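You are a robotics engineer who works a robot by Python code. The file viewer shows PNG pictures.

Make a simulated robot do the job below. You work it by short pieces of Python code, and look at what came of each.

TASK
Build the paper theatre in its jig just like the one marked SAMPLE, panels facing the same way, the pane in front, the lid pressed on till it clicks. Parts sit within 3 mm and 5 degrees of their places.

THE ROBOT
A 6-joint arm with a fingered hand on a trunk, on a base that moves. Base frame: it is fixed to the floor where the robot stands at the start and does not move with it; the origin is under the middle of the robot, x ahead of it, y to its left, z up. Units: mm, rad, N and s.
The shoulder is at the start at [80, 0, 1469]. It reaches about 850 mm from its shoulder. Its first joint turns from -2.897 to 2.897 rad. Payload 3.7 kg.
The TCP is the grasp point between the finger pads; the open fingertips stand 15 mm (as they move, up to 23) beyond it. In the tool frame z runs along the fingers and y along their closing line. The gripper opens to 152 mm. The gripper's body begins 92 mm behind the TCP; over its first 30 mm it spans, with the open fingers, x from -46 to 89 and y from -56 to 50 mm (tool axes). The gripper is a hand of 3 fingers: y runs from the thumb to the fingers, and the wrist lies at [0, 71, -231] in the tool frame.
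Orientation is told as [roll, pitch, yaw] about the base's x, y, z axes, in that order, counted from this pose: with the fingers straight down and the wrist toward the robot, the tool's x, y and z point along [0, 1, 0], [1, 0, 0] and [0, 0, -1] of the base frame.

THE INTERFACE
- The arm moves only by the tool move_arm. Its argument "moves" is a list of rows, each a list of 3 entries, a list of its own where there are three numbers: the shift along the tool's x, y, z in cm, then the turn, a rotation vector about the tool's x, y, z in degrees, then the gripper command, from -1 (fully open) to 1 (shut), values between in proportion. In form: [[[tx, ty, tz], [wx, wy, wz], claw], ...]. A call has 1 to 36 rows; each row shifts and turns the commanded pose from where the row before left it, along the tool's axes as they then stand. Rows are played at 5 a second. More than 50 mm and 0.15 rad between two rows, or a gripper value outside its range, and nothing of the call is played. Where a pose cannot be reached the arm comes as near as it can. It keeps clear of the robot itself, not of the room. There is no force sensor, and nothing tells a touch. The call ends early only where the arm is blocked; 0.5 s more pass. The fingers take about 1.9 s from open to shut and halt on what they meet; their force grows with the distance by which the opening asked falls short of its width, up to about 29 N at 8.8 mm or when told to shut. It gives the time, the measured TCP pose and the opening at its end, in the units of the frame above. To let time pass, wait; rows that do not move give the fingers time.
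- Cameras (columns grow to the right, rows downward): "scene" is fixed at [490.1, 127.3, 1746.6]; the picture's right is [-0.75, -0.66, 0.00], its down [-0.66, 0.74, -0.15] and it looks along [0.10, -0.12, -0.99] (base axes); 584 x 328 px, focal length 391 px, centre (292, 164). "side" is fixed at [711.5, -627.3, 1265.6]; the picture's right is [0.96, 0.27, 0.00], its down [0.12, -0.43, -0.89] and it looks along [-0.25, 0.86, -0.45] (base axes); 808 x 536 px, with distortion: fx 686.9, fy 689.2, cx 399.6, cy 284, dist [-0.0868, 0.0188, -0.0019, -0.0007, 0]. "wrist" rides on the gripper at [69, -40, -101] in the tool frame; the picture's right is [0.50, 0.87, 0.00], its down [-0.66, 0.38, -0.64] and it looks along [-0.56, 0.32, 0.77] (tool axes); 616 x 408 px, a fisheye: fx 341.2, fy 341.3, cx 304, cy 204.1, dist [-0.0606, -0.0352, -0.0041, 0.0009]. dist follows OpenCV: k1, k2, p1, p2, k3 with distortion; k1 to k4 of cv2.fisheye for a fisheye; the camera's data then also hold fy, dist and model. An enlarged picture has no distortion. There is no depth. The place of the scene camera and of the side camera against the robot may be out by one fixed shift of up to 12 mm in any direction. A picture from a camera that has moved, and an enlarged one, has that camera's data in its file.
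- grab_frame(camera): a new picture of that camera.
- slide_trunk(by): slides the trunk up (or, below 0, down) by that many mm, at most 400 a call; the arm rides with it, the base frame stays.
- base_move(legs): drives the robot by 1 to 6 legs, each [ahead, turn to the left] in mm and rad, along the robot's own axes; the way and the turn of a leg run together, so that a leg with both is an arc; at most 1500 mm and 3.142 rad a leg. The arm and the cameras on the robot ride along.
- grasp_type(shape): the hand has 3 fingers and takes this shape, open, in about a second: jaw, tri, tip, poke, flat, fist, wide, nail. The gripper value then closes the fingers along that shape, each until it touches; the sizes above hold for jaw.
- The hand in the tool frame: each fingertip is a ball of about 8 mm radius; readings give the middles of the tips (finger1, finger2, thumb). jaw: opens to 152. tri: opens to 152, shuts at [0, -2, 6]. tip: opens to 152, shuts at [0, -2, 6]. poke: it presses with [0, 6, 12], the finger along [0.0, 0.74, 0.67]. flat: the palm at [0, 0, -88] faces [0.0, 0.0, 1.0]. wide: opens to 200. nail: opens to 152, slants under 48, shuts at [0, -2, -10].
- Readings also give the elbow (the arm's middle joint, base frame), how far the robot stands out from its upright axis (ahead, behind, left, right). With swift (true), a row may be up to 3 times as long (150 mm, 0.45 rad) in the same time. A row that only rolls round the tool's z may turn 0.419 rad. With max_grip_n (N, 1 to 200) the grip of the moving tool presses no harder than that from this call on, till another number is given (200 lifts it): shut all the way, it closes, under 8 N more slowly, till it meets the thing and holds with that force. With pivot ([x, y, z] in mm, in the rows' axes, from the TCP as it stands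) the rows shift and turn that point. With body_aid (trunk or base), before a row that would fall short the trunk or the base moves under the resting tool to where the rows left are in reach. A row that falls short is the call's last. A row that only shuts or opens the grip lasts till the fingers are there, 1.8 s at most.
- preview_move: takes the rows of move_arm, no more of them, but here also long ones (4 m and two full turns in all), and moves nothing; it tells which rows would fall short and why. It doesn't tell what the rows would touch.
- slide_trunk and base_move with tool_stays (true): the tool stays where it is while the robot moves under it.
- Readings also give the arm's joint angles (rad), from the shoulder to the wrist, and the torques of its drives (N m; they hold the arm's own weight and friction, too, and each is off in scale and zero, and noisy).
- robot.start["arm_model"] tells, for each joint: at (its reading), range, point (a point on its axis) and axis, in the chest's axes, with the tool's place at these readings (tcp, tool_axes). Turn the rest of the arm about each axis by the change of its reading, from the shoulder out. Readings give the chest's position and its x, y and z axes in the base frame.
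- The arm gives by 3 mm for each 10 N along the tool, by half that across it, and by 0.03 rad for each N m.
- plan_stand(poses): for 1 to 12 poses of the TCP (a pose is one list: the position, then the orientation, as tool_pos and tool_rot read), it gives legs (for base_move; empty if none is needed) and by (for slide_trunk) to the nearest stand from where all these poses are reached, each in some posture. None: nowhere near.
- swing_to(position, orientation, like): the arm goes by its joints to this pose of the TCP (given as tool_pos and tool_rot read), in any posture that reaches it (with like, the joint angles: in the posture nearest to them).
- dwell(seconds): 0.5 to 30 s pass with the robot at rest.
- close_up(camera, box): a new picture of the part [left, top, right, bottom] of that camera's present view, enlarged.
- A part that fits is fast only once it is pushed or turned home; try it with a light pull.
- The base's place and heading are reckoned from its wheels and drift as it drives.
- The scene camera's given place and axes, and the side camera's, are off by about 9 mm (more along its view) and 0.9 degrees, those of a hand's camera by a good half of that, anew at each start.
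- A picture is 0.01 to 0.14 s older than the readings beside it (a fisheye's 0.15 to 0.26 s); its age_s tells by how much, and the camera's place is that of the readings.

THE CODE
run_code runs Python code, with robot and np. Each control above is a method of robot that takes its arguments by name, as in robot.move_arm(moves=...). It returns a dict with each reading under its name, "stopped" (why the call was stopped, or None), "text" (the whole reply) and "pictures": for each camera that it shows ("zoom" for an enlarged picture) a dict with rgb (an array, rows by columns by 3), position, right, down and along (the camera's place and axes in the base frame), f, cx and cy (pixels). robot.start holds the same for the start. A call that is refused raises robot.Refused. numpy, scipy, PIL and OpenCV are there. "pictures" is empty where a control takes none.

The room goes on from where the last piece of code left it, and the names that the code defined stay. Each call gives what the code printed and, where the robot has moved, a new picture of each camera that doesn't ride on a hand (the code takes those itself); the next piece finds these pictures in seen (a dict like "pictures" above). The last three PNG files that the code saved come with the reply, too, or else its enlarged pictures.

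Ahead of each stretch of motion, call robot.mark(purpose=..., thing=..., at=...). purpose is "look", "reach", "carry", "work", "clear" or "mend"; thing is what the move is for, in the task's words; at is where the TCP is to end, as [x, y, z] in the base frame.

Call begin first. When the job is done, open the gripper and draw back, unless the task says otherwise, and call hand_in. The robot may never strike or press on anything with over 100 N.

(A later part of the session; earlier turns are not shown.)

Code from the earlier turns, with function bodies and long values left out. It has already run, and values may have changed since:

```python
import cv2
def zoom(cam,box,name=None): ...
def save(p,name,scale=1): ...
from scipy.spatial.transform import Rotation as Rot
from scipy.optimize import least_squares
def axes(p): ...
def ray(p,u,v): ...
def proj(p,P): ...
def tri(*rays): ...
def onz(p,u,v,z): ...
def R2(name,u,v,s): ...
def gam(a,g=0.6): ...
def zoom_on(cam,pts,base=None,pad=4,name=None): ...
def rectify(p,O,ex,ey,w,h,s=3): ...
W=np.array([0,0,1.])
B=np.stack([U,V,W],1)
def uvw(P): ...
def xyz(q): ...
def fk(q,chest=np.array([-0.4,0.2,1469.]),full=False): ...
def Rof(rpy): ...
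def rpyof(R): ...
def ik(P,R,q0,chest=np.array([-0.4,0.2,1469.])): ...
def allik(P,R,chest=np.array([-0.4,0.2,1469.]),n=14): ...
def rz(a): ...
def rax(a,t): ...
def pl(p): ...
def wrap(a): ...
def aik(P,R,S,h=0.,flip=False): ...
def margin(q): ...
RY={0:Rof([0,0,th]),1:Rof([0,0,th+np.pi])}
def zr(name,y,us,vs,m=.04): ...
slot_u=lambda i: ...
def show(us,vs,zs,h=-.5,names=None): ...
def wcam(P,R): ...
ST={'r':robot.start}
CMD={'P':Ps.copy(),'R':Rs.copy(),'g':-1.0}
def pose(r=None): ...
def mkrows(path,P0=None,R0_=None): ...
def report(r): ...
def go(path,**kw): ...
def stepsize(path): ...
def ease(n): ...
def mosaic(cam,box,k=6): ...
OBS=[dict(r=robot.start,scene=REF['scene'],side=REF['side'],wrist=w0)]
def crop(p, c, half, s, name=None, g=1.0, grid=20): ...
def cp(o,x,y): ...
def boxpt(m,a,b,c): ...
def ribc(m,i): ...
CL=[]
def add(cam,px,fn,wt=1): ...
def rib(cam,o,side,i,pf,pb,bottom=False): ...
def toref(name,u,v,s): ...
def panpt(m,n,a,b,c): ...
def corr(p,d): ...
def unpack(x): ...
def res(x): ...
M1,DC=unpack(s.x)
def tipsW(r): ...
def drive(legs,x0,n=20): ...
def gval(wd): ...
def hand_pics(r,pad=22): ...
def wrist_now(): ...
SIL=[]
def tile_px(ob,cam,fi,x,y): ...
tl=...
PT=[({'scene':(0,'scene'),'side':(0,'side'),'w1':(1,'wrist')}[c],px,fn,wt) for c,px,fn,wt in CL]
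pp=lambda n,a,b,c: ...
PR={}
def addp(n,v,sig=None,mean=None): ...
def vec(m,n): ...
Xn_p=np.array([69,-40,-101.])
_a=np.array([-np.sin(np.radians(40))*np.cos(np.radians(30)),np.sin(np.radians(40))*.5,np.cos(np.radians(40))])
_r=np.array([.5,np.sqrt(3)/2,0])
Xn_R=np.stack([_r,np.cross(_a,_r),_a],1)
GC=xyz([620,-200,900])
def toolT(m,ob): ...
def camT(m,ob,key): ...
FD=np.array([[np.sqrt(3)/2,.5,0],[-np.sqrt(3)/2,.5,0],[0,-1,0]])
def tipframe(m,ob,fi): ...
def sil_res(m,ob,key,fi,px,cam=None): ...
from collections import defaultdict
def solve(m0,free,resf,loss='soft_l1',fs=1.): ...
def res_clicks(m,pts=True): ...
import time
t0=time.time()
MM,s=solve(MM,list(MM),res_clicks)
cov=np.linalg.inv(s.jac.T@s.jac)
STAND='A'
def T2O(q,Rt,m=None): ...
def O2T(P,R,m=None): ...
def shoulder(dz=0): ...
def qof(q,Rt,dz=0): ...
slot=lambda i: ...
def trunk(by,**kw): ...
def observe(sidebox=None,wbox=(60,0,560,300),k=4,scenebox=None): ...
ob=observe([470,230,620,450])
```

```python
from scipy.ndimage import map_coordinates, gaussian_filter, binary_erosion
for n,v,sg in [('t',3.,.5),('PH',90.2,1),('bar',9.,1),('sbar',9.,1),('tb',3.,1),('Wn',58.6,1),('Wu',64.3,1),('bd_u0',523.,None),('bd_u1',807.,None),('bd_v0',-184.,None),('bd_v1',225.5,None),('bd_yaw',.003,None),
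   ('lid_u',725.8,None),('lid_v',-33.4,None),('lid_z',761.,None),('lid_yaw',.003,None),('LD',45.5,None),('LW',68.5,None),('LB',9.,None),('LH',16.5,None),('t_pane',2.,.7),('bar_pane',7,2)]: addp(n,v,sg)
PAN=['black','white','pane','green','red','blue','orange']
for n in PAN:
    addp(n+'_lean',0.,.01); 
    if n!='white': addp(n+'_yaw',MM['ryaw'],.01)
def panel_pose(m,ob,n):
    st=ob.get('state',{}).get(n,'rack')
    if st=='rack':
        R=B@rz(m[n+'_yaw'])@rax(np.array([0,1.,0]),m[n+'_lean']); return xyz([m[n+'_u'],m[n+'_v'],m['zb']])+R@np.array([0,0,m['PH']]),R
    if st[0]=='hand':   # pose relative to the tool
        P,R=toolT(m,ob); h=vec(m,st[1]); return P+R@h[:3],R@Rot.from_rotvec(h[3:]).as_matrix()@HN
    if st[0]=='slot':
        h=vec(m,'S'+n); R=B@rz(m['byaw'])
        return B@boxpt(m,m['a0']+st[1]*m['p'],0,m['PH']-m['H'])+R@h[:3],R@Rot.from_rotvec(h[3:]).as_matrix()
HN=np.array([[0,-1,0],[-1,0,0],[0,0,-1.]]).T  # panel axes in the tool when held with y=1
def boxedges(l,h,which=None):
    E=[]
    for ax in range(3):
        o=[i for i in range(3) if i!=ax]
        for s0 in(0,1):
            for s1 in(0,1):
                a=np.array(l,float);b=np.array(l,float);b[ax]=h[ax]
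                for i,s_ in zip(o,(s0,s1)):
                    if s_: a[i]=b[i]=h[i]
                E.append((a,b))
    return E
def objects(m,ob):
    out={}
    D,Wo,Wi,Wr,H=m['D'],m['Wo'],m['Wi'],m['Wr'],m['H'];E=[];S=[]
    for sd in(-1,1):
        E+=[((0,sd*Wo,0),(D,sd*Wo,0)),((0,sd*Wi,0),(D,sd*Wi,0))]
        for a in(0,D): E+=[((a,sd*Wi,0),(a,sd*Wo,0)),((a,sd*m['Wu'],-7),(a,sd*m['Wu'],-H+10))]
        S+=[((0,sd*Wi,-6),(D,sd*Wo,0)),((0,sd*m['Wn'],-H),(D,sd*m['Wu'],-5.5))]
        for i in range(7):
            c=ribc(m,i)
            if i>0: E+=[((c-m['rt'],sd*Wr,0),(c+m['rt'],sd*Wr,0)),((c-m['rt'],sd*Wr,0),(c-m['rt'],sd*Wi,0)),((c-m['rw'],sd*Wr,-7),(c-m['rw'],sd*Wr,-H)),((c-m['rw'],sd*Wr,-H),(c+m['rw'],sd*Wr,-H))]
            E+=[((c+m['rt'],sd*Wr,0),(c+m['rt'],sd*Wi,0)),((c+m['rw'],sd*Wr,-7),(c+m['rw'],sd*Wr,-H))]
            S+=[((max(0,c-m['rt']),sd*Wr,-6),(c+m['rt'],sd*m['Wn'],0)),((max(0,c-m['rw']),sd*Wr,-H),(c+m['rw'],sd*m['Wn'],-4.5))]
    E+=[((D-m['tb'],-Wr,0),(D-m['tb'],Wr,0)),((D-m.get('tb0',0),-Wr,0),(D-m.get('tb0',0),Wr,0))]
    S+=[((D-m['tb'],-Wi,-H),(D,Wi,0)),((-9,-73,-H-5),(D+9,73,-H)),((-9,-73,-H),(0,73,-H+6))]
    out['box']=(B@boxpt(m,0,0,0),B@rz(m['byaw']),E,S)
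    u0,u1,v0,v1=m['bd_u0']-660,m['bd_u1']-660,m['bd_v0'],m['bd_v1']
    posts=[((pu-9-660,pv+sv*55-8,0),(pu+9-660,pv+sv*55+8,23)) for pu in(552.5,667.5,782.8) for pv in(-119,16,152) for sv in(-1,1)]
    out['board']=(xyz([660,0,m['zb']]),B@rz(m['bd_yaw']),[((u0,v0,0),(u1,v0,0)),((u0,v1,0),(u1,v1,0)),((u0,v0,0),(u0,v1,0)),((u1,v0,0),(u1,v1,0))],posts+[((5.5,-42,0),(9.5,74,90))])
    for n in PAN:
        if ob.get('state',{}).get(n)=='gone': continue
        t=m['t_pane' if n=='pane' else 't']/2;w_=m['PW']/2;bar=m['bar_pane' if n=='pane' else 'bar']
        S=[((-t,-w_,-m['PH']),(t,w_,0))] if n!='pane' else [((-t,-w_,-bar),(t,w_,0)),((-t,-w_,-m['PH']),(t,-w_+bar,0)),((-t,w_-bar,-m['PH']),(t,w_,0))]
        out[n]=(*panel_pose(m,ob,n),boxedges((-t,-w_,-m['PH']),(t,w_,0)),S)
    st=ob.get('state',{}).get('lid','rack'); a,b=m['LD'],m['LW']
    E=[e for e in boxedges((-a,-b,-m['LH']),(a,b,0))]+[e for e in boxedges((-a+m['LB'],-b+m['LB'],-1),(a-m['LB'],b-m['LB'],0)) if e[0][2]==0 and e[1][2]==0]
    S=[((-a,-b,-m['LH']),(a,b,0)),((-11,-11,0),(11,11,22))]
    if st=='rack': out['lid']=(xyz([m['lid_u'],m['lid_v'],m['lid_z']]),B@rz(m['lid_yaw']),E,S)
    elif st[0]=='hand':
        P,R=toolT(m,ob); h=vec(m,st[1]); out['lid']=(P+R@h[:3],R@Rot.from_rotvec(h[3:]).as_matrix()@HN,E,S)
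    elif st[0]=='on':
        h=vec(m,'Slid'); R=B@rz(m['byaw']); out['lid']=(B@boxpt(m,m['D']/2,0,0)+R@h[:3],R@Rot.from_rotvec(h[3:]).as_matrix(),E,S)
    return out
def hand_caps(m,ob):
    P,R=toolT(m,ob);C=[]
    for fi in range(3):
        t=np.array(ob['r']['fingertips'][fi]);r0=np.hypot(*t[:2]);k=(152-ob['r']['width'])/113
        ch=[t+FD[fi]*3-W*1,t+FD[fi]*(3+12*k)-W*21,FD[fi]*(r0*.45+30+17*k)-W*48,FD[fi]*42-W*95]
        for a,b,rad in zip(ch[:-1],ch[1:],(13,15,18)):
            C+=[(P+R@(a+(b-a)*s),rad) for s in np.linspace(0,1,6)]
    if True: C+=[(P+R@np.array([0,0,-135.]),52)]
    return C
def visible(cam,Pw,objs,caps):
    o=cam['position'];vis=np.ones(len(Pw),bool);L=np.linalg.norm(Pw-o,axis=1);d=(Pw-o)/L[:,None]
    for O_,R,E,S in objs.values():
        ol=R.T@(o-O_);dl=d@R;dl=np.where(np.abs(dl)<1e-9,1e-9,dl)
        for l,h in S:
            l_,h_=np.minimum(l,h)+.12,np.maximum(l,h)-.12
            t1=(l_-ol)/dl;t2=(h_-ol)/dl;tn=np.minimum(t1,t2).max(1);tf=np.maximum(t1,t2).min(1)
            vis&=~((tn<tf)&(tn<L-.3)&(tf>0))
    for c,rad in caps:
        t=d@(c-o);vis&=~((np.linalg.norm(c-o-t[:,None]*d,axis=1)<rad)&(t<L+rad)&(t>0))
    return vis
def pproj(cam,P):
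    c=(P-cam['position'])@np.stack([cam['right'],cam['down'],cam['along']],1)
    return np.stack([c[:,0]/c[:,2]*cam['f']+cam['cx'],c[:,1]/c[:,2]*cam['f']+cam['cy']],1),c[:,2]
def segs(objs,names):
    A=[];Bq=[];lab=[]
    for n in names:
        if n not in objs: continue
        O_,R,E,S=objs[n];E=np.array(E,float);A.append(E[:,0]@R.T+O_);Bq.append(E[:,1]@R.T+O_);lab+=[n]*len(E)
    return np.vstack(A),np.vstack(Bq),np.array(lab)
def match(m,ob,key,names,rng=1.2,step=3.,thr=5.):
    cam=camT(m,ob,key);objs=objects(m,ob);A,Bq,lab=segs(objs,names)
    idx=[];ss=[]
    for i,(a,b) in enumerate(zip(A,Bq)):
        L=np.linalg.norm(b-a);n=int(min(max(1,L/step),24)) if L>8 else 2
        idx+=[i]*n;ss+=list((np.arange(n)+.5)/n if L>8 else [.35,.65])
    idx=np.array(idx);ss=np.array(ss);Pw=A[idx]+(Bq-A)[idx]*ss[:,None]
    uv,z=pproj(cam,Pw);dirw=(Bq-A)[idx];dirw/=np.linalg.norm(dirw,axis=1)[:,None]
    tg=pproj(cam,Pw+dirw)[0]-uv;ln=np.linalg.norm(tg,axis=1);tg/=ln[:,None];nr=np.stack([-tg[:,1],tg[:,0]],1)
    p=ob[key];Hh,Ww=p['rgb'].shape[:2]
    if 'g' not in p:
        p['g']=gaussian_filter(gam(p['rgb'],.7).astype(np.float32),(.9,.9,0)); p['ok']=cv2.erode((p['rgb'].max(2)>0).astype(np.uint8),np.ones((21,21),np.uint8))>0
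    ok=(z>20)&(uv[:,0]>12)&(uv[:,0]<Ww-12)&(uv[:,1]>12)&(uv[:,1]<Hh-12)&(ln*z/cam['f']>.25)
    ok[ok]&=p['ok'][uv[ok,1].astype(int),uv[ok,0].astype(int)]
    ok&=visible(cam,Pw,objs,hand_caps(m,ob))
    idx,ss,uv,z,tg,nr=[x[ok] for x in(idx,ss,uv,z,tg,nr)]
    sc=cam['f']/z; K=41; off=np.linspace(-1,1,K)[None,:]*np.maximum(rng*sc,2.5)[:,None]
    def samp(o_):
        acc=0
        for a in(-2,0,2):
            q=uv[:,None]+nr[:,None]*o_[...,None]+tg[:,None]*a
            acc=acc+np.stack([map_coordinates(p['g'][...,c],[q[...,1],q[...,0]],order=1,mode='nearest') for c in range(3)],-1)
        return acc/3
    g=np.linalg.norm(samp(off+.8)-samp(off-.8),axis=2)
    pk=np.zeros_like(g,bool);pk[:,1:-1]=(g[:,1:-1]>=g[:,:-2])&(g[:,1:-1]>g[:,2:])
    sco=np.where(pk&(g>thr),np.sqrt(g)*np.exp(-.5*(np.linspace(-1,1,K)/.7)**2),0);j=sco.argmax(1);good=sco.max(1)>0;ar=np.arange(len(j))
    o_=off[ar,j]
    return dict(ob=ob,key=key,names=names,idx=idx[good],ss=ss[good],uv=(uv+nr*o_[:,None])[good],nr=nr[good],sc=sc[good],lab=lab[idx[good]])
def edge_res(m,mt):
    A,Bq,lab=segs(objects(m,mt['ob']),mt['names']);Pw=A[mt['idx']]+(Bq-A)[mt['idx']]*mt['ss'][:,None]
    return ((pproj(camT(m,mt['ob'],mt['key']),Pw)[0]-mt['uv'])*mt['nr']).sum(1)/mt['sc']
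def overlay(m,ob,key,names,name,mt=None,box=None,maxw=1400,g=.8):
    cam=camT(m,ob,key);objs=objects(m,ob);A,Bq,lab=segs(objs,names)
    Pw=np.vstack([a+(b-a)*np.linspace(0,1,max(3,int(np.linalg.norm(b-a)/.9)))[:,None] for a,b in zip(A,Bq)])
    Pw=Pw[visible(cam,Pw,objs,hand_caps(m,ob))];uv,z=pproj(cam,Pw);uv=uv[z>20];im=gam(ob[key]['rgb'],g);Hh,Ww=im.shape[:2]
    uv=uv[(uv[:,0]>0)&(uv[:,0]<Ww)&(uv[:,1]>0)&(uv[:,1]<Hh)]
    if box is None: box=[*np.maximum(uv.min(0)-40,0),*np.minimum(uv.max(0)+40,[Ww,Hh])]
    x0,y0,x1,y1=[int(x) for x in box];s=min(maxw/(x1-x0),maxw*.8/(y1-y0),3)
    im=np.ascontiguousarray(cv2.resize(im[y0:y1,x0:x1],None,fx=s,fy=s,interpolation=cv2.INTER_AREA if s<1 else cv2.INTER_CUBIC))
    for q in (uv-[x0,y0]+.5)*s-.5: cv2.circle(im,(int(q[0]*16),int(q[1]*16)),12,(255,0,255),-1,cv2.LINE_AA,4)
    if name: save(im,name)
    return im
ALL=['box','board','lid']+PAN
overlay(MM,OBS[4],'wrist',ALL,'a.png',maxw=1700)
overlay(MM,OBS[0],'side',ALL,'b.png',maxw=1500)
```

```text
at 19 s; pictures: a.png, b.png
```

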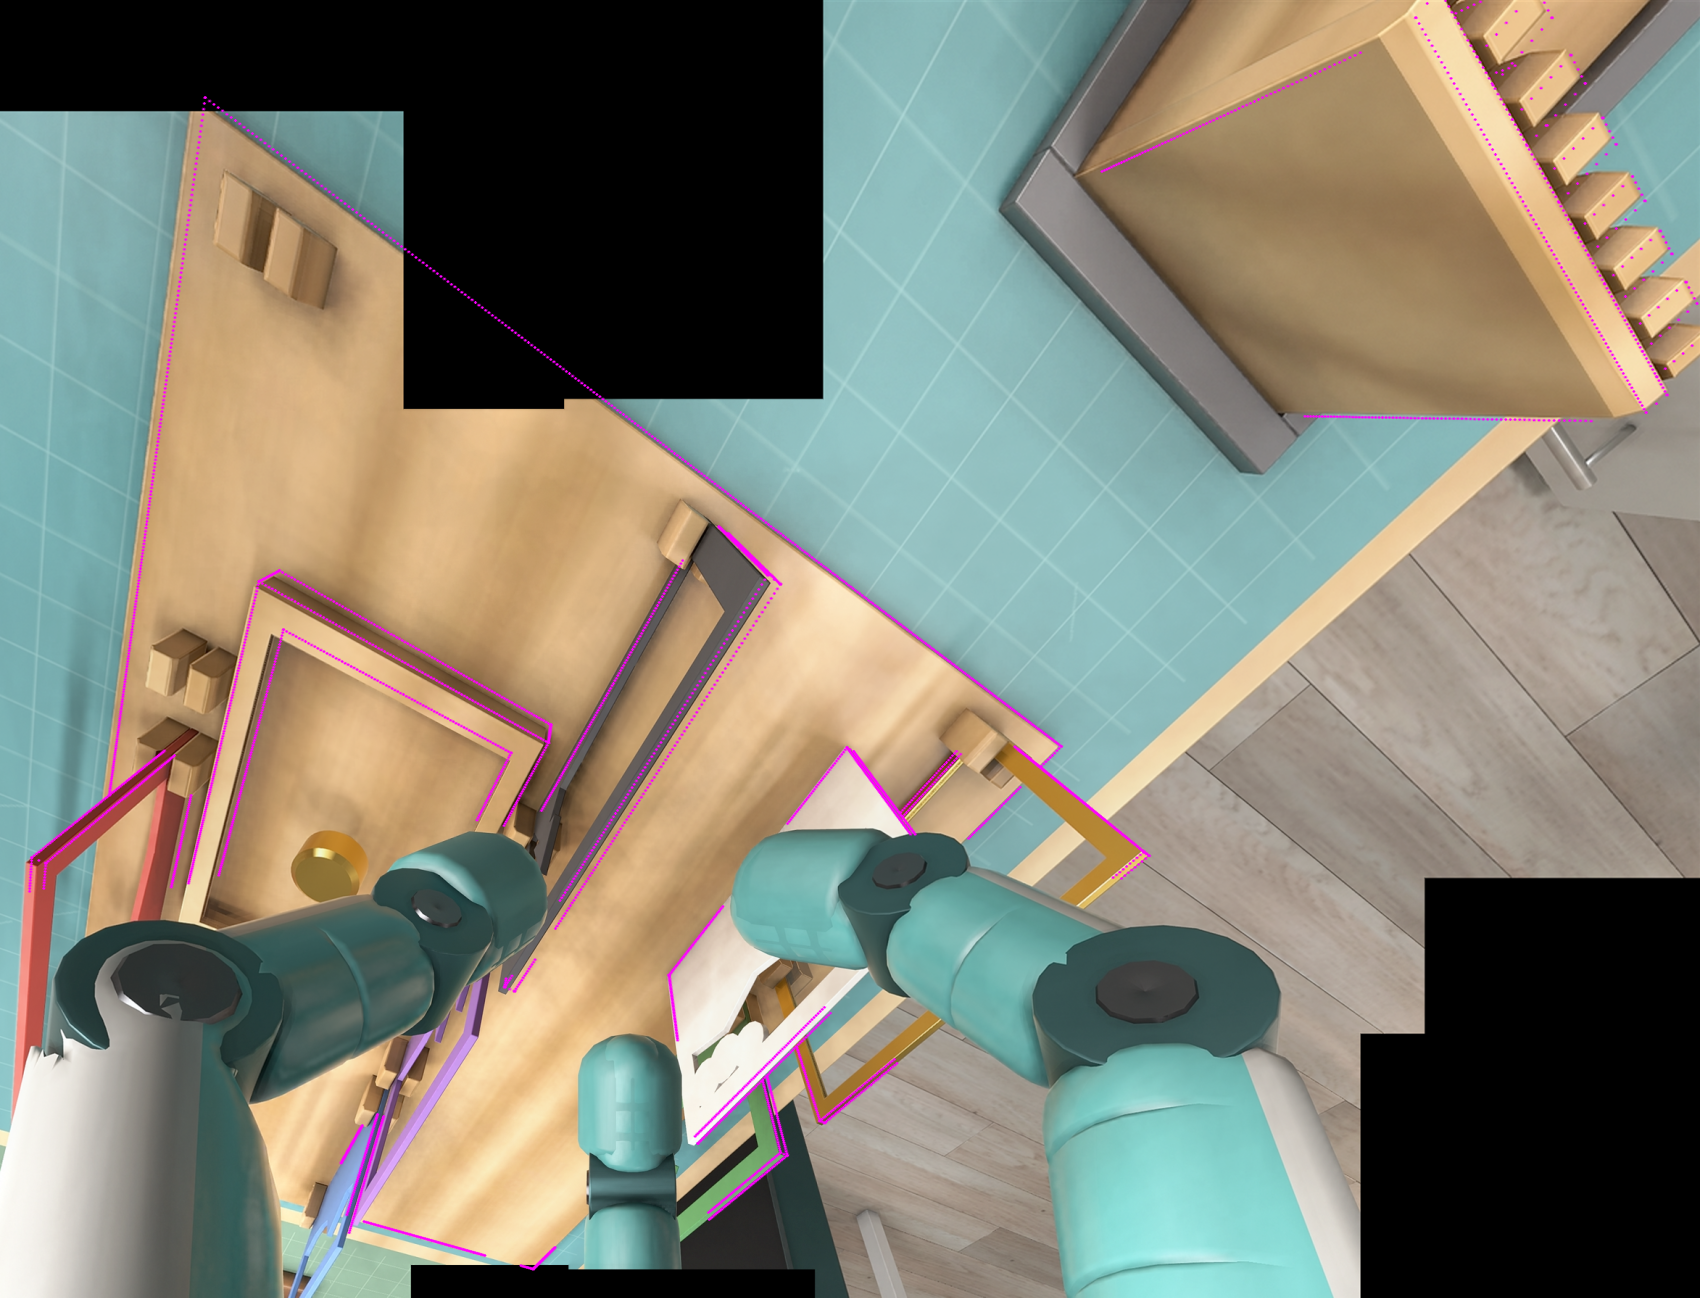

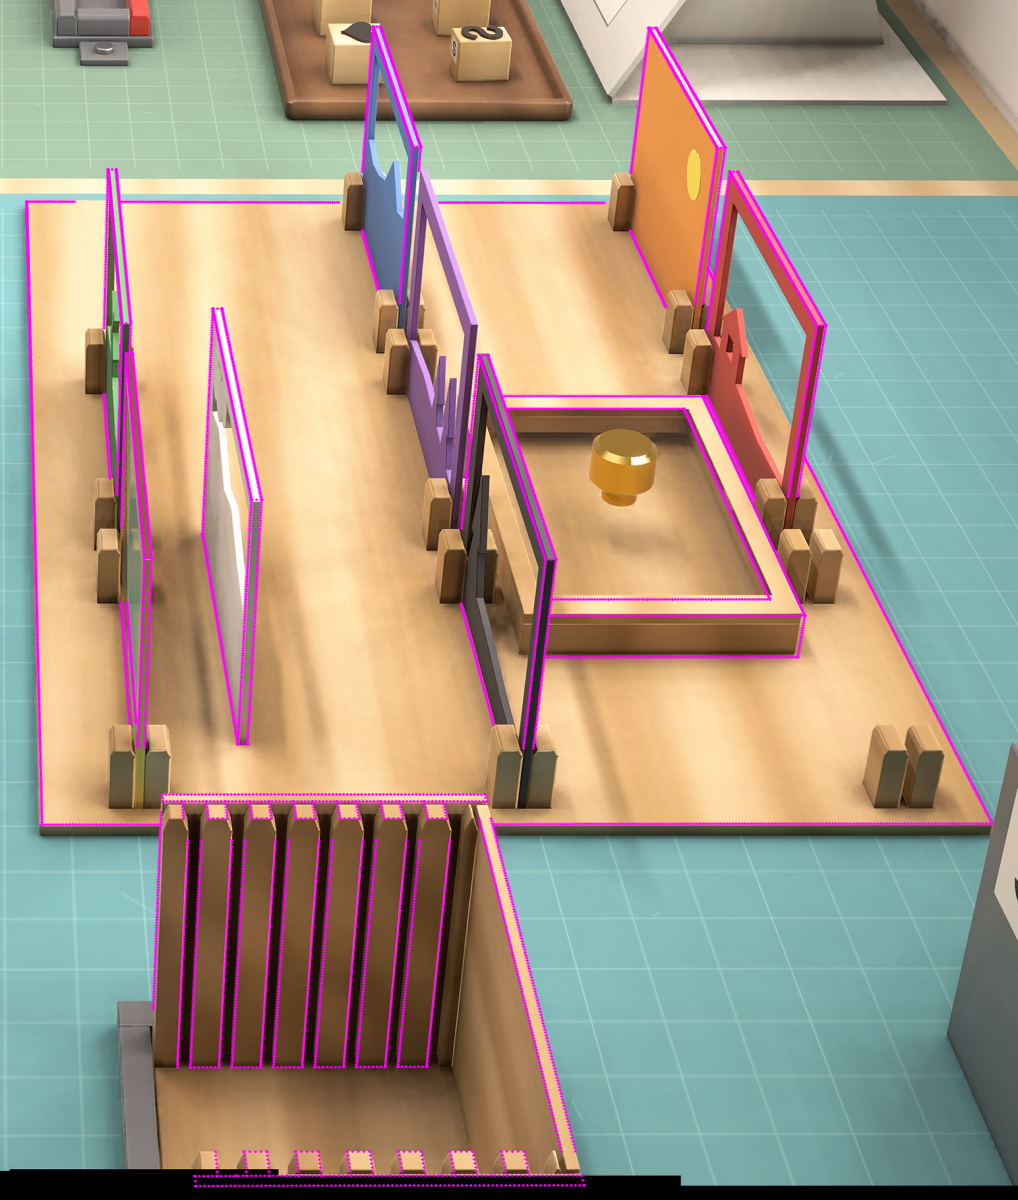

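```python
for fi,L in {2:[(348,400),(358,421),(385,433),(412,433),(436,414),(458,380),(360,366)],0:[(232,493),(256,484),(270,460),(205,489),(180,468)]}.items():
    for x,y in L: SIL.append((4,'side',fi,((x+.5)/.8-.5,(y+.5)/.8-.5)))
_SC={}
def sil_all(m):
    if _SC.get('n')!=len(SIL):
        G=defaultdict(list)
        for i,key,fi,px in SIL:
            p=OBS[i][key]; G[i,key,fi].append(axes(p).T@ray(p,*px)[1])
        _SC.update(n=len(SIL),G={k:np.array(v) for k,v in G.items()})
    out=[];tt=np.linspace(-14,14,57)
    for (i,key,fi),dc in _SC['G'].items():
        cam=camT(m,OBS[i],key);c,ax=tipframe(m,OBS[i],fi);d=dc@np.stack([cam['right'],cam['down'],cam['along']]);o=cam['position']
        Q=(o-c)+((d@(c-o))[:,None]+tt)[...,None]*d[:,None];h=Q@ax;rr=np.linalg.norm(Q-h[...,None]*ax,axis=2)-(m['Rc']-m['rf']);hh=np.maximum(h,-18-h)
        out.append((np.hypot(np.maximum(rr,0),np.maximum(hh,0))+np.minimum(np.maximum(rr,hh),0)).min(1)-m['rf'])
    return np.concatenate(out)
def fit(m,views,free,rngs,sil=False,sig=.35,step=4.,verbose=True):
    for rg in rngs:
        MT=[match(m,ob,key,names,rg,step) for ob,key,names in views]
        def rf(mm): return np.concatenate([edge_res(mm,mt)/sig*.5 for mt in MT]+([sil_all(mm)/.6] if sil else []))
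        def f(x):
            mm=dict(m);mm.update(zip(free,x));r=rf(mm);r=np.sign(r)*np.sqrt(.3*np.log1p(r*r/.3)) if not sil else np.r_[np.sign(r[:-len(SIL)])*np.sqrt(.3*np.log1p(r[:-len(SIL)]**2/.3)),r[-len(SIL):]]
            return np.concatenate([r,[(mm[k]-PR[k][0])/PR[k][1] for k in free if k in PR]])
        s=least_squares(f,[m[k] for k in free],x_scale='jac',max_nfev=8)
        m=dict(m);m.update(zip(free,s.x))
    if verbose:
        for mt in MT:
            e=edge_res(m,mt);print('  view',mt['ob']['id'],mt['key'],{str(n):(int((mt['lab']==n).sum()),round(float(np.median(np.abs(e[mt['lab']==n]))),2)) for n in set(mt['lab'])})
    global LASTFIT; LASTFIT=s
    return m
def six(n): return [n+str(j) for j in range(6)]
t0=time.time()
MM=fit(MM,[(OBS[4],'wrist',ALL)],six('E4_'),[2.5,1.5,1]); print(vec(MM,'E4_'))
addp('tb0',0.,.5)
geo=['bu','bv','bz','byaw','D','Wo','Wi','Wr','p','a0','rt','rw','H','PW','PH','zb','t','tb','tb0','Wu','t_pane','bd_u0','bd_u1','bd_v0','bd_v1','bd_yaw','lid_u','lid_v','lid_z','lid_yaw','LD','LW','LB','LH']+[n+s_ for n in PAN for s_ in('_u','_v','_yaw','_lean')]
cal=six('scene')+six('side')+six('X')+six('GA')+['Rc','rf','fe','fn','al152','al39']+sum([six('E%d_'%i) for i in range(5)],[])
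VIEWS=[(OBS[0],'scene',ALL),(OBS[0],'side',ALL),(OBS[1],'wrist',['box']),(OBS[3],'wrist',ALL),(OBS[4],'wrist',ALL)]
MM=fit(MM,VIEWS,geo+cal,[1.5,.8],sil=True,step=5.);print(time.time()-t0)
print({k:round(float(MM[k]),3) for k in geo+cal if k[0]!='E'}); print([vec(MM,'E%d_'%i)[:3] for i in range(5)])
```

```text
view 4 wrist {'green': (38, 0.31), 'box': (108, 0.16), 'black': (70, 0.19), 'lid': (101, 0.59), 'white': (87, 0.27), 'blue': (33, 0.22), 'pane': (74, 0.4), 'red': (47, 0.39), 'board': (40, 0.11)}
[-0.82 -1.09 -0.97 -0.    0.   -0.  ]
  view 0 scene {'green': (69, 0.06), 'box': (452, 0.07), 'black': (69, 0.07), 'lid': (124, 0.15), 'white': (75, 0.09), 'blue': (81, 0.04), 'pane': (88, 0.08), 'orange': (107, 0.05), 'red': (96, 0.04), 'board': (75, 0.05)}
  view 0 side {'green': (90, 0.09), 'box': (368, 0.07), 'black': (102, 0.05), 'lid': (113, 0.11), 'white': (129, 0.08), 'blue': (99, 0.03), 'pane': (115, 0.07), 'orange': (102, 0.05), 'red': (104, 0.07), 'board': (70, 0.07)}
  view 1 wrist {'box': (378, 0.07)}
  view 3 wrist {'green': (50, 0.1), 'box': (63, 0.09), 'black': (81, 0.1), 'lid': (119, 0.14), 'white': (96, 0.08), 'blue': (47, 0.14), 'pane': (60, 0.19), 'red': (73, 0.04), 'board': (45, 0.08)}
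  view 4 wrist {'green': (34, 0.07), 'box': (95, 0.06), 'black': (65, 0.06), 'lid': (89, 0.08), 'white': (76, 0.06), 'blue': (22, 0.08), 'pane': (64, 0.1), 'red': (40, 0.04), 'board': (38, 0.05)}
67.90262508392334
{'bu': 551.429, 'bv': -334.308, 'bz': 829.072, 'byaw': 0.002, 'D': 81.649, 'Wo': 62.837, 'Wi': 59.78, 'Wr': 53.517, 'p': 11.008, 'a0': 7.817, 'rt': 2.35, 'rw': 3.808, 'H': 83.837, 'PW': 115.951, 'PH': 90.288, 'zb': 744.815, 't': 2.342, 'tb': 2.86, 'tb0': -0.013, 'Wu': 64.079, 't_pane': 2.451, 'bd_u0': 522.324, 'bd_u1': 806.609, 'bd_v0': -183.754, 'bd_v1': 225.542, 'bd_yaw': 0.002, 'lid_u': 724.431, 'lid_v': -33.817, 'lid_z': 761.796, 'lid_yaw': 0.003, 'LD': 45.081, 'LW': 67.82, 'LB': 8.415, 'LH': 17.113, 'black_u': 666.946, 'black_v': -119.023, 'black_yaw': 0.001, 'black_lean': -0.001, 'white_u': 584.068, 'white_v': -89.315, 'white_yaw': 0.028, 'white_lean': 0.001, 'pane_u': 552.114, 'pane_v': -119.237, 'pane_yaw': 0.002, 'pane_lean': -0.003, 'green_u': 551.733, 'green_v': 15.762, 'green_yaw': 0.001, 'green_lean': 0.0, 'red_u': 781.824, 'red_v': 16.242, 'red_yaw': 0.001, 'red_lean': -0.001, 'blue_u': 666.54, 'blue_v': 151.001, 'blue_yaw': 0.001, 'blue_lean': 0.001, 'orange_u': 781.533, 'orange_v': 151.272, 'orange_yaw': 0.001, 'orange_lean': 0.001, 'scene0': 1.329, 'scene1': 1.507, 'scene2': -19.738, 'scene3': -0.002, 'scene4': -0.011, 'scene5': 0.011, 'side0': -2.758, 'side1': 6.784, 'side2': -3.71, 'side3': -0.002, 'side4': -0.01, 'side5': -0.006, 'X0': -4.889, 'X1': -4.977, 'X2': 7.395, 'X3': 0.001, 'X4': 0.003, 'X5': -0.003, 'GA0': 7.765, 'GA1': 9.76, 'GA2': -0.108, 'GA3': 0.0, 'GA4': 0.001, 'GA5': 0.035, 'Rc': 10.477, 'rf': 8.829, 'fe': 8.468, 'fn': 2.543, 'al152': -0.156, 'al39': 0.541}
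[array([-0.51, -0.93, -0.06]), array([0.5 , 0.89, 0.22]), array([-0.,  0., -0.]), array([0.33, 0.47, 0.36]), array([-0.32, -0.45, -0.44])]
at 19 s; pictures: none, as the robot has not moved
```

```python
RT={y:B@rz(.002)@B.T@RY[y] for y in(0,1)}
def sync(ob):
    P,R=toolT(MM,ob); CMD.update(P=P,R=R)
def report(r):
    ST['r']=r; q,R=O2T(*pose(r))
    print('t',r['time_s'],'stopped',r['stopped'],'T',q,'w',r['width'],'q',r['joint angles'],'chest z',r['chest position'][2])
    print('   reading - cmd',q-uvw(CMD['P']),np.degrees(Rot.from_matrix(R@CMD['R'].T).as_rotvec())@B,'tips',r['fingertips'])
def mark(purpose,thing,q): robot.mark(purpose=purpose,thing=thing,at=T2O(q,np.eye(3))[0].tolist())
def line(q1,R1,g1,n,start=None,e=True):
    P0,R0_,g0=start or (CMD['P'],CMD['R'],CMD['g']); rv=Rot.from_matrix(R1@R0_.T).as_rotvec()
    return [(P0+(xyz(q1)-P0)*s,Rot.from_rotvec(rv*s).as_matrix()@R0_,g0+(g1-g0)*s) for s in (ease(n) if e else np.arange(1,n+1)/n)]
sync(OBS[4]); print(uvw(CMD['P']),np.degrees(Rot.from_matrix(CMD['R']@RT[1].T).as_rotvec())@B)
YP=3.1; ZG=MM['zb']+MM['PH']+1.3
def grasp_q(n): return np.array([MM[n+'_u']-YP,MM[n+'_v'],ZG])
mark('reach','black panel',grasp_q('black'))
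r=go(line(grasp_q('black'),RT[1],gval(28),5))
ob=observe([470,290,600,450],wbox=(130,0,480,290))
def locate(ob,names,keys=('wrist',),rngs=(2.5,1.2,.7)):
    global MM
    MM=fit(MM,[(ob,k,names) for k in keys],six('E%d_'%ob['id']),rngs)
    P,R=toolT(MM,ob); print('tool by sight',uvw(P),'minus cmd',uvw(P-CMD['P']),np.degrees(Rot.from_matrix(R@CMD['R'].T).as_rotvec())@B,'E',uvw(vec(MM,'E%d_'%ob['id'])[:3]))
locate(ob,ALL)
overlay(MM,ob,'wrist',ALL,'a.png',maxw=1300); save(ob['side'],'b.png')
```

```text
[ 661.86 -118.48  889.98] [ 0.03  0.27 -0.32]
t 20.1 stopped None T [ 663.77 -118.28  835.52] w 26.1 q [-0.667, 0.086, 0.0, 1.717, 0.463, -1.281, 2.395] chest z 1378.6
   reading - cmd [-0.08  0.75 -0.89] [ 0.03  0.2  -0.21] tips [[19.8, 11.6, 6.0], [-18.9, 10.8, 6.4], [0.4, -22.9, 6.5]]
  view 5 wrist {'green': (3, 0.02), 'black': (110, 0.05), 'lid': (79, 0.16), 'white': (43, 0.12), 'blue': (2, 0.24), 'pane': (20, 0.11), 'board': (13, 0.08)}
tool by sight [ 663.41 -118.22  837.13] minus cmd [-0.44  0.8   0.73] [ 0.02  0.32 -0.3 ] E [-0.36  0.05  1.62]
at 20 s; pictures: scene, side, a.png, b.png
```

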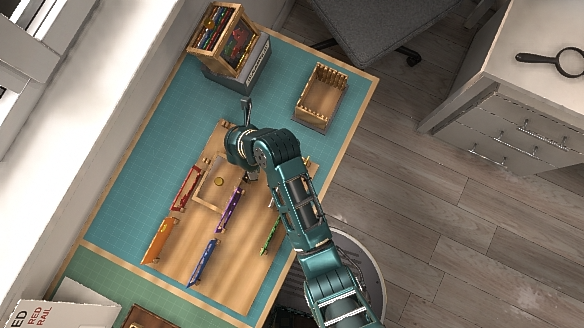

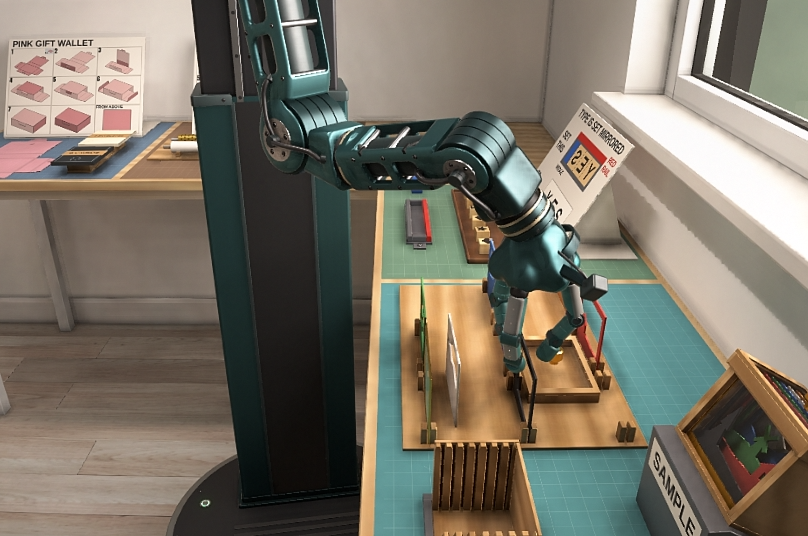

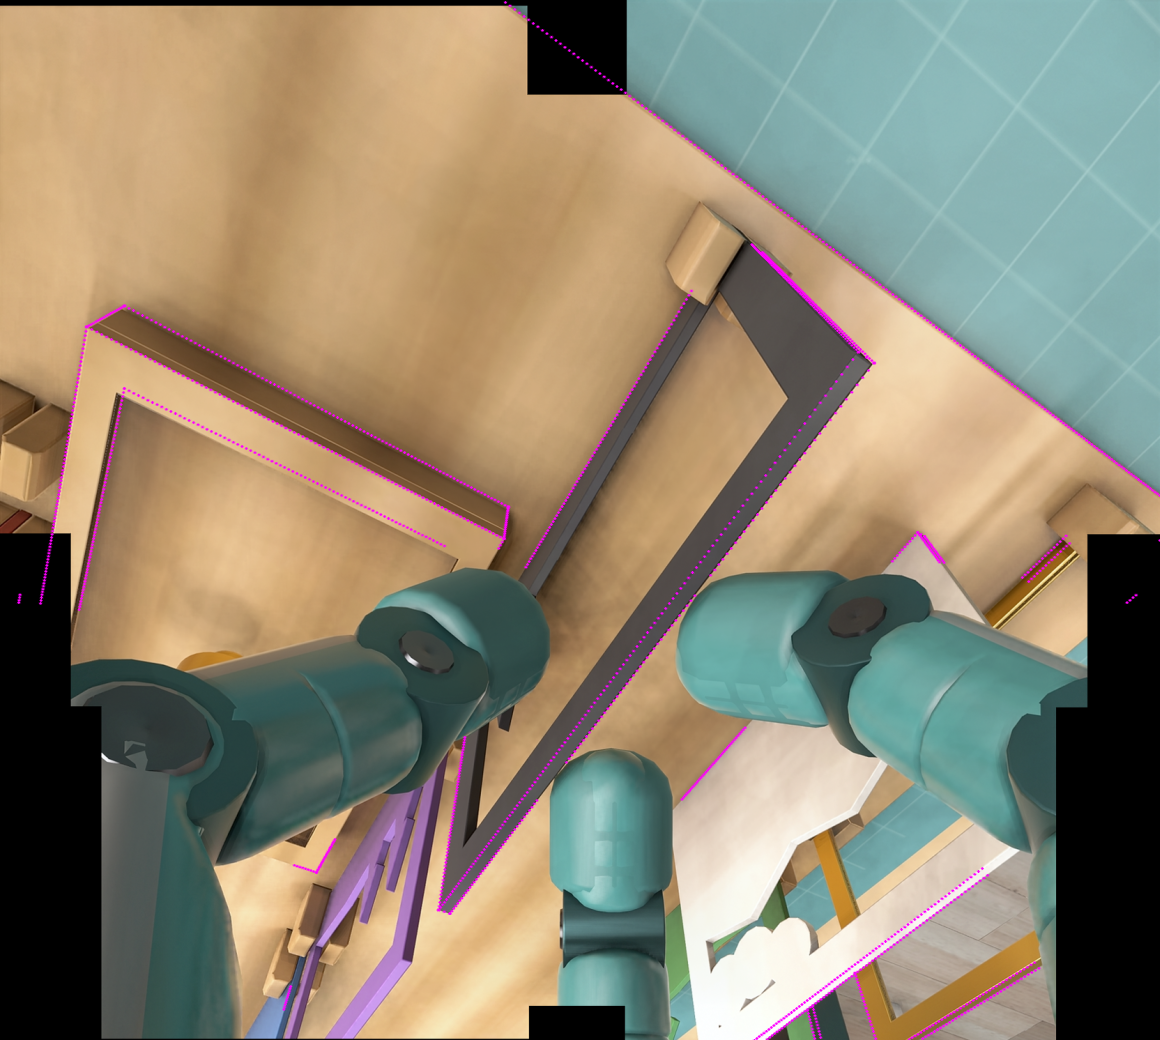

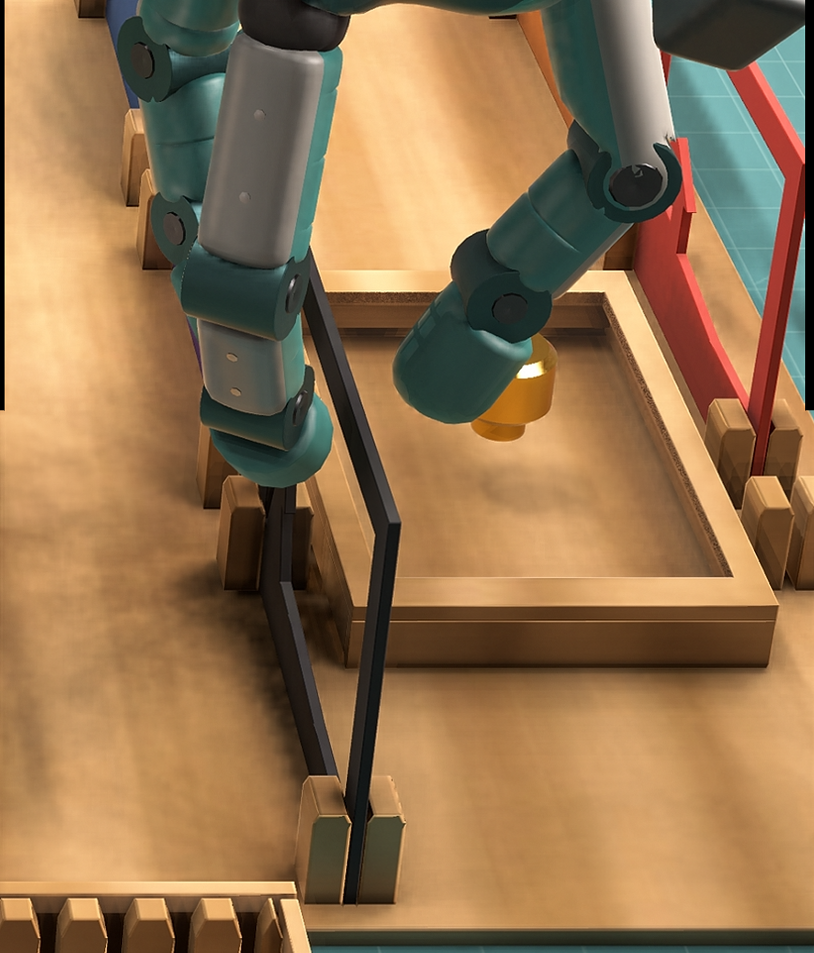

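```python
r=go([(CMD['P'],CMD['R'],1.0)],max_grip_n=15)
w=wrist_now(); p=zoom('wrist',[220,100,400,260]); save(p,'a.png',1.5)
save(mosaic('side',[490,320,580,400]),'b.png',1.3)
```

```text
t 21.4 stopped None T [ 663.77 -118.28  835.62] w 1.1 q [-0.667, 0.086, 0.0, 1.719, 0.463, -1.281, 2.395] chest z 1378.5
   reading - cmd [-0.08  0.75 -0.79] [ 0.03  0.2  -0.16] tips [[6.7, 3.7, 5.8], [-7.0, 4.1, 6.4], [-0.5, -10.3, 6.6]]
at 21 s; pictures: scene, side, a.png, b.png
```

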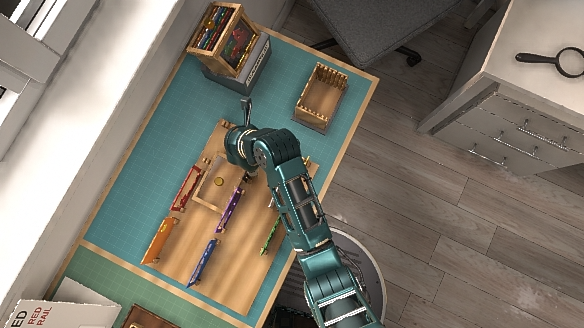

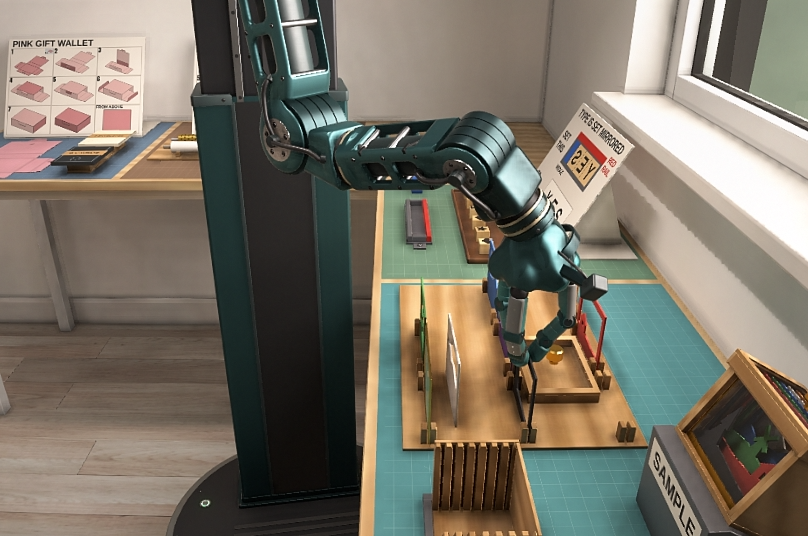

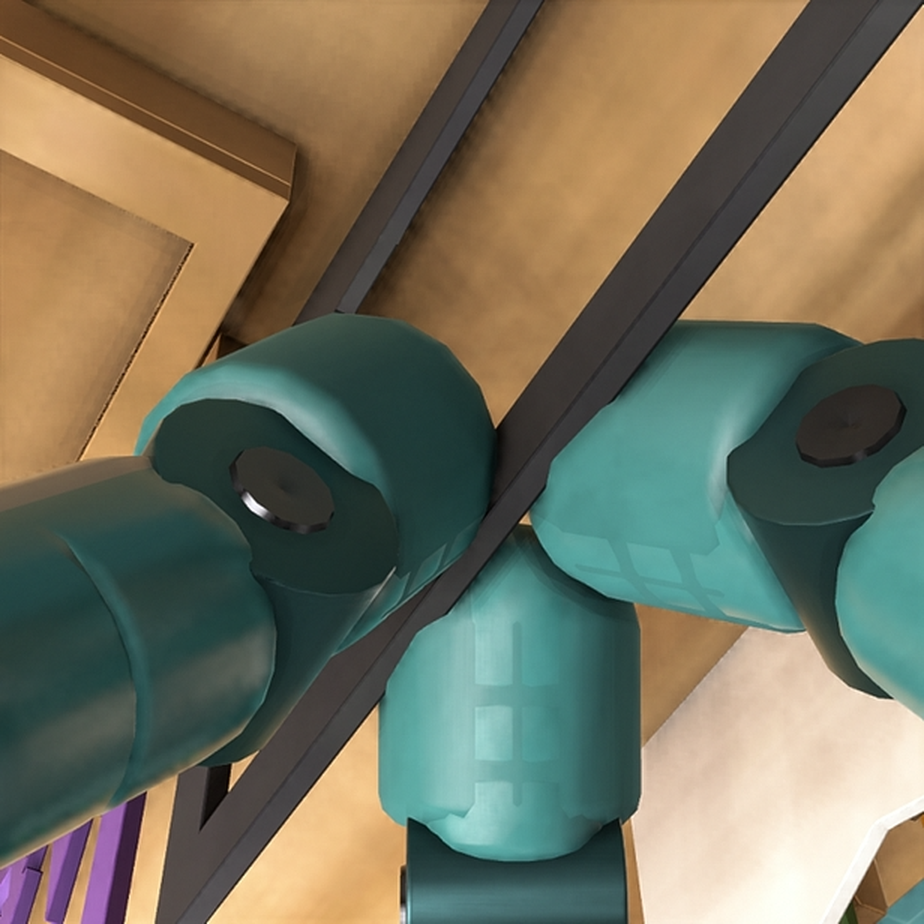

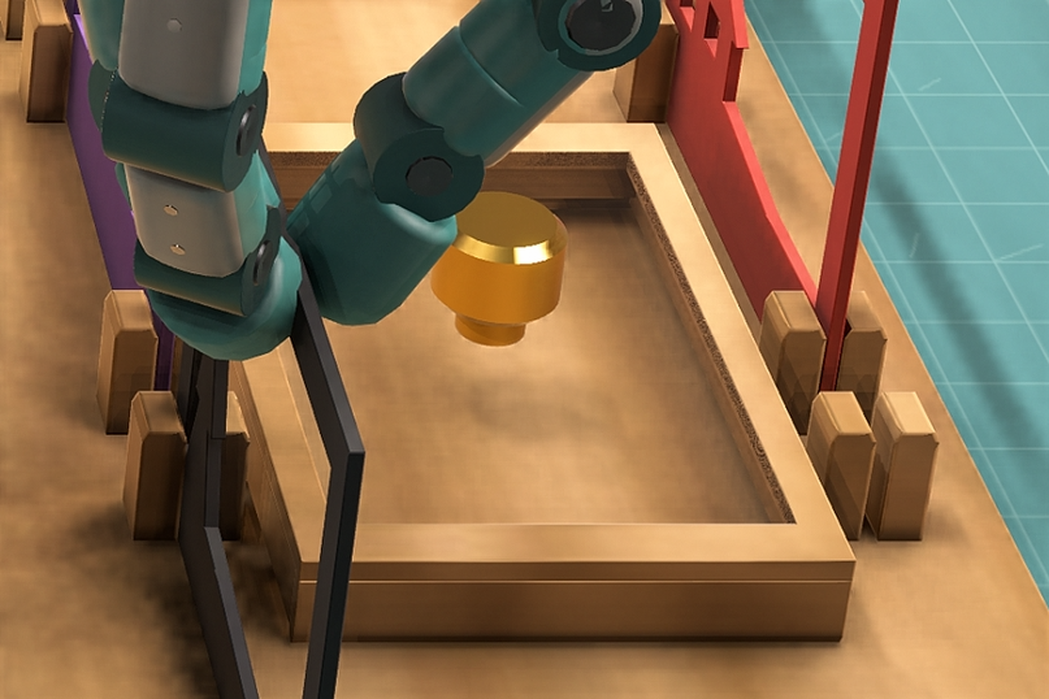

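```python
def curve(wps,rad=25,vmax=34,acc=11,vend=0):
    # rounded polyline through wps (T coords), sampled with a speed ramp; returns points and fraction
    pts=[np.array(wps[0],float)]
    for i in range(1,len(wps)-1):
        a,b,c=[np.array(w_,float) for w_ in wps[i-1:i+2]]; rr=rad[i-1] if hasattr(rad,'__len__') else rad
        r1=min(rr,np.linalg.norm(b-a)*(.95 if i==1 else .5));r2=min(rr,np.linalg.norm(c-b)*(.95 if i==len(wps)-2 else .5))
        p0=b+(a-b)/np.linalg.norm(a-b)*r1;p2=b+(c-b)/np.linalg.norm(c-b)*r2
        pts+=[(1-t)**2*p0+2*t*(1-t)*b+t*t*p2 for t in np.linspace(0,1,12)]
    pts.append(np.array(wps[-1],float));pts=np.array(pts);L=np.r_[0,np.cumsum(np.linalg.norm(np.diff(pts,axis=0),axis=1))]
    n=1
    while True:
        v=np.minimum(np.minimum(np.arange(1,n+1),np.arange(n,0,-1)-.35)*acc,vmax)
        if v.sum()>=L[-1]: break
        n+=1
    s=np.cumsum(v)/v.sum()
    return np.stack([np.interp(s*L[-1],L,pts[:,k]) for k in range(3)],1),s
def route(wps,R1=None,g1=None,rad=25,rspan=(0,1),gspan=(0,1),**kw):
    Q,s=curve([uvw(CMD['P'])]+list(wps),rad,**kw);R0_=CMD['R'];g0=CMD['g'];R1=R0_ if R1 is None else R1;g1=g0 if g1 is None else g1
    rv=Rot.from_matrix(R1@R0_.T).as_rotvec();cl=lambda x,sp:float(np.clip((x-sp[0])/(sp[1]-sp[0]),0,1))
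    return [(xyz(q),Rot.from_rotvec(rv*cl(x,rspan)).as_matrix()@R0_,g0+(g1-g0)*cl(x,gspan)) for q,x in zip(Q,s)]
def check(path,dz=0):
    qs=[qof(uvw(P),R,dz) for P,R,g in path]; return round(float(min(margin(q) for q in qs)),3),stepsize(path)
slot=lambda i: boxpt(MM,MM['a0']+i*MM['p'],0,0)
SLOT=dict(pane=0,black=1,red=2,green=3,blue=4,white=5,orange=6)
def hover_q(n,gap=7): return slot(SLOT[n])+[-YP,0,MM['PH']+1.5+gap]
STATE={}
q0=uvw(CMD['P']); h=hover_q('black')
path=route([[q0[0],q0[1],945],[h[0],h[1],945],h],rad=[45,14]); print(check(path)); print(np.array([uvw(p[0]) for p in path]))
mark('carry','black panel',slot(1)+[-YP,0,8])
r=go(path)
ob=observe([400,300,570,536],wbox=(130,0,500,290)); save(ob['wrist'],'a.png',.7); save(ob['side'],'b.png',.8)
```

```text
(0.298, (13, np.float64(32.19327950114713), np.float64(0.0)))
[[ 663.85 -119.02  846.82]
 [ 663.85 -119.02  867.65]
 [ 663.85 -119.02  898.9 ]
 [ 660.62 -126.2   929.55]
 [ 649.37 -151.25  944.33]
 [ 636.19 -180.59  945.  ]
 [ 623.   -209.96  945.  ]
 [ 609.81 -239.32  945.  ]
 [ 596.62 -268.69  945.  ]
 [ 583.43 -298.06  945.  ]
 [ 572.12 -323.23  944.91]
 [ 567.28 -334.    934.61]
 [ 567.15 -334.28  927.86]]
t 24.4 stopped None T [ 567.11 -334.36  926.45] w 0.9 q [-0.15, 0.525, 0.0, 1.391, 0.66, -1.642, 2.032] chest z 1378.5
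   reading - cmd [-0.05 -0.08 -1.41] [-0.03  0.03  0.19] tips [[4.6, 3.1, 4.9], [-6.9, 3.1, 5.3], [-0.1, -5.2, 4.6]]
at 24 s; pictures: scene, side, a.png, b.png
```

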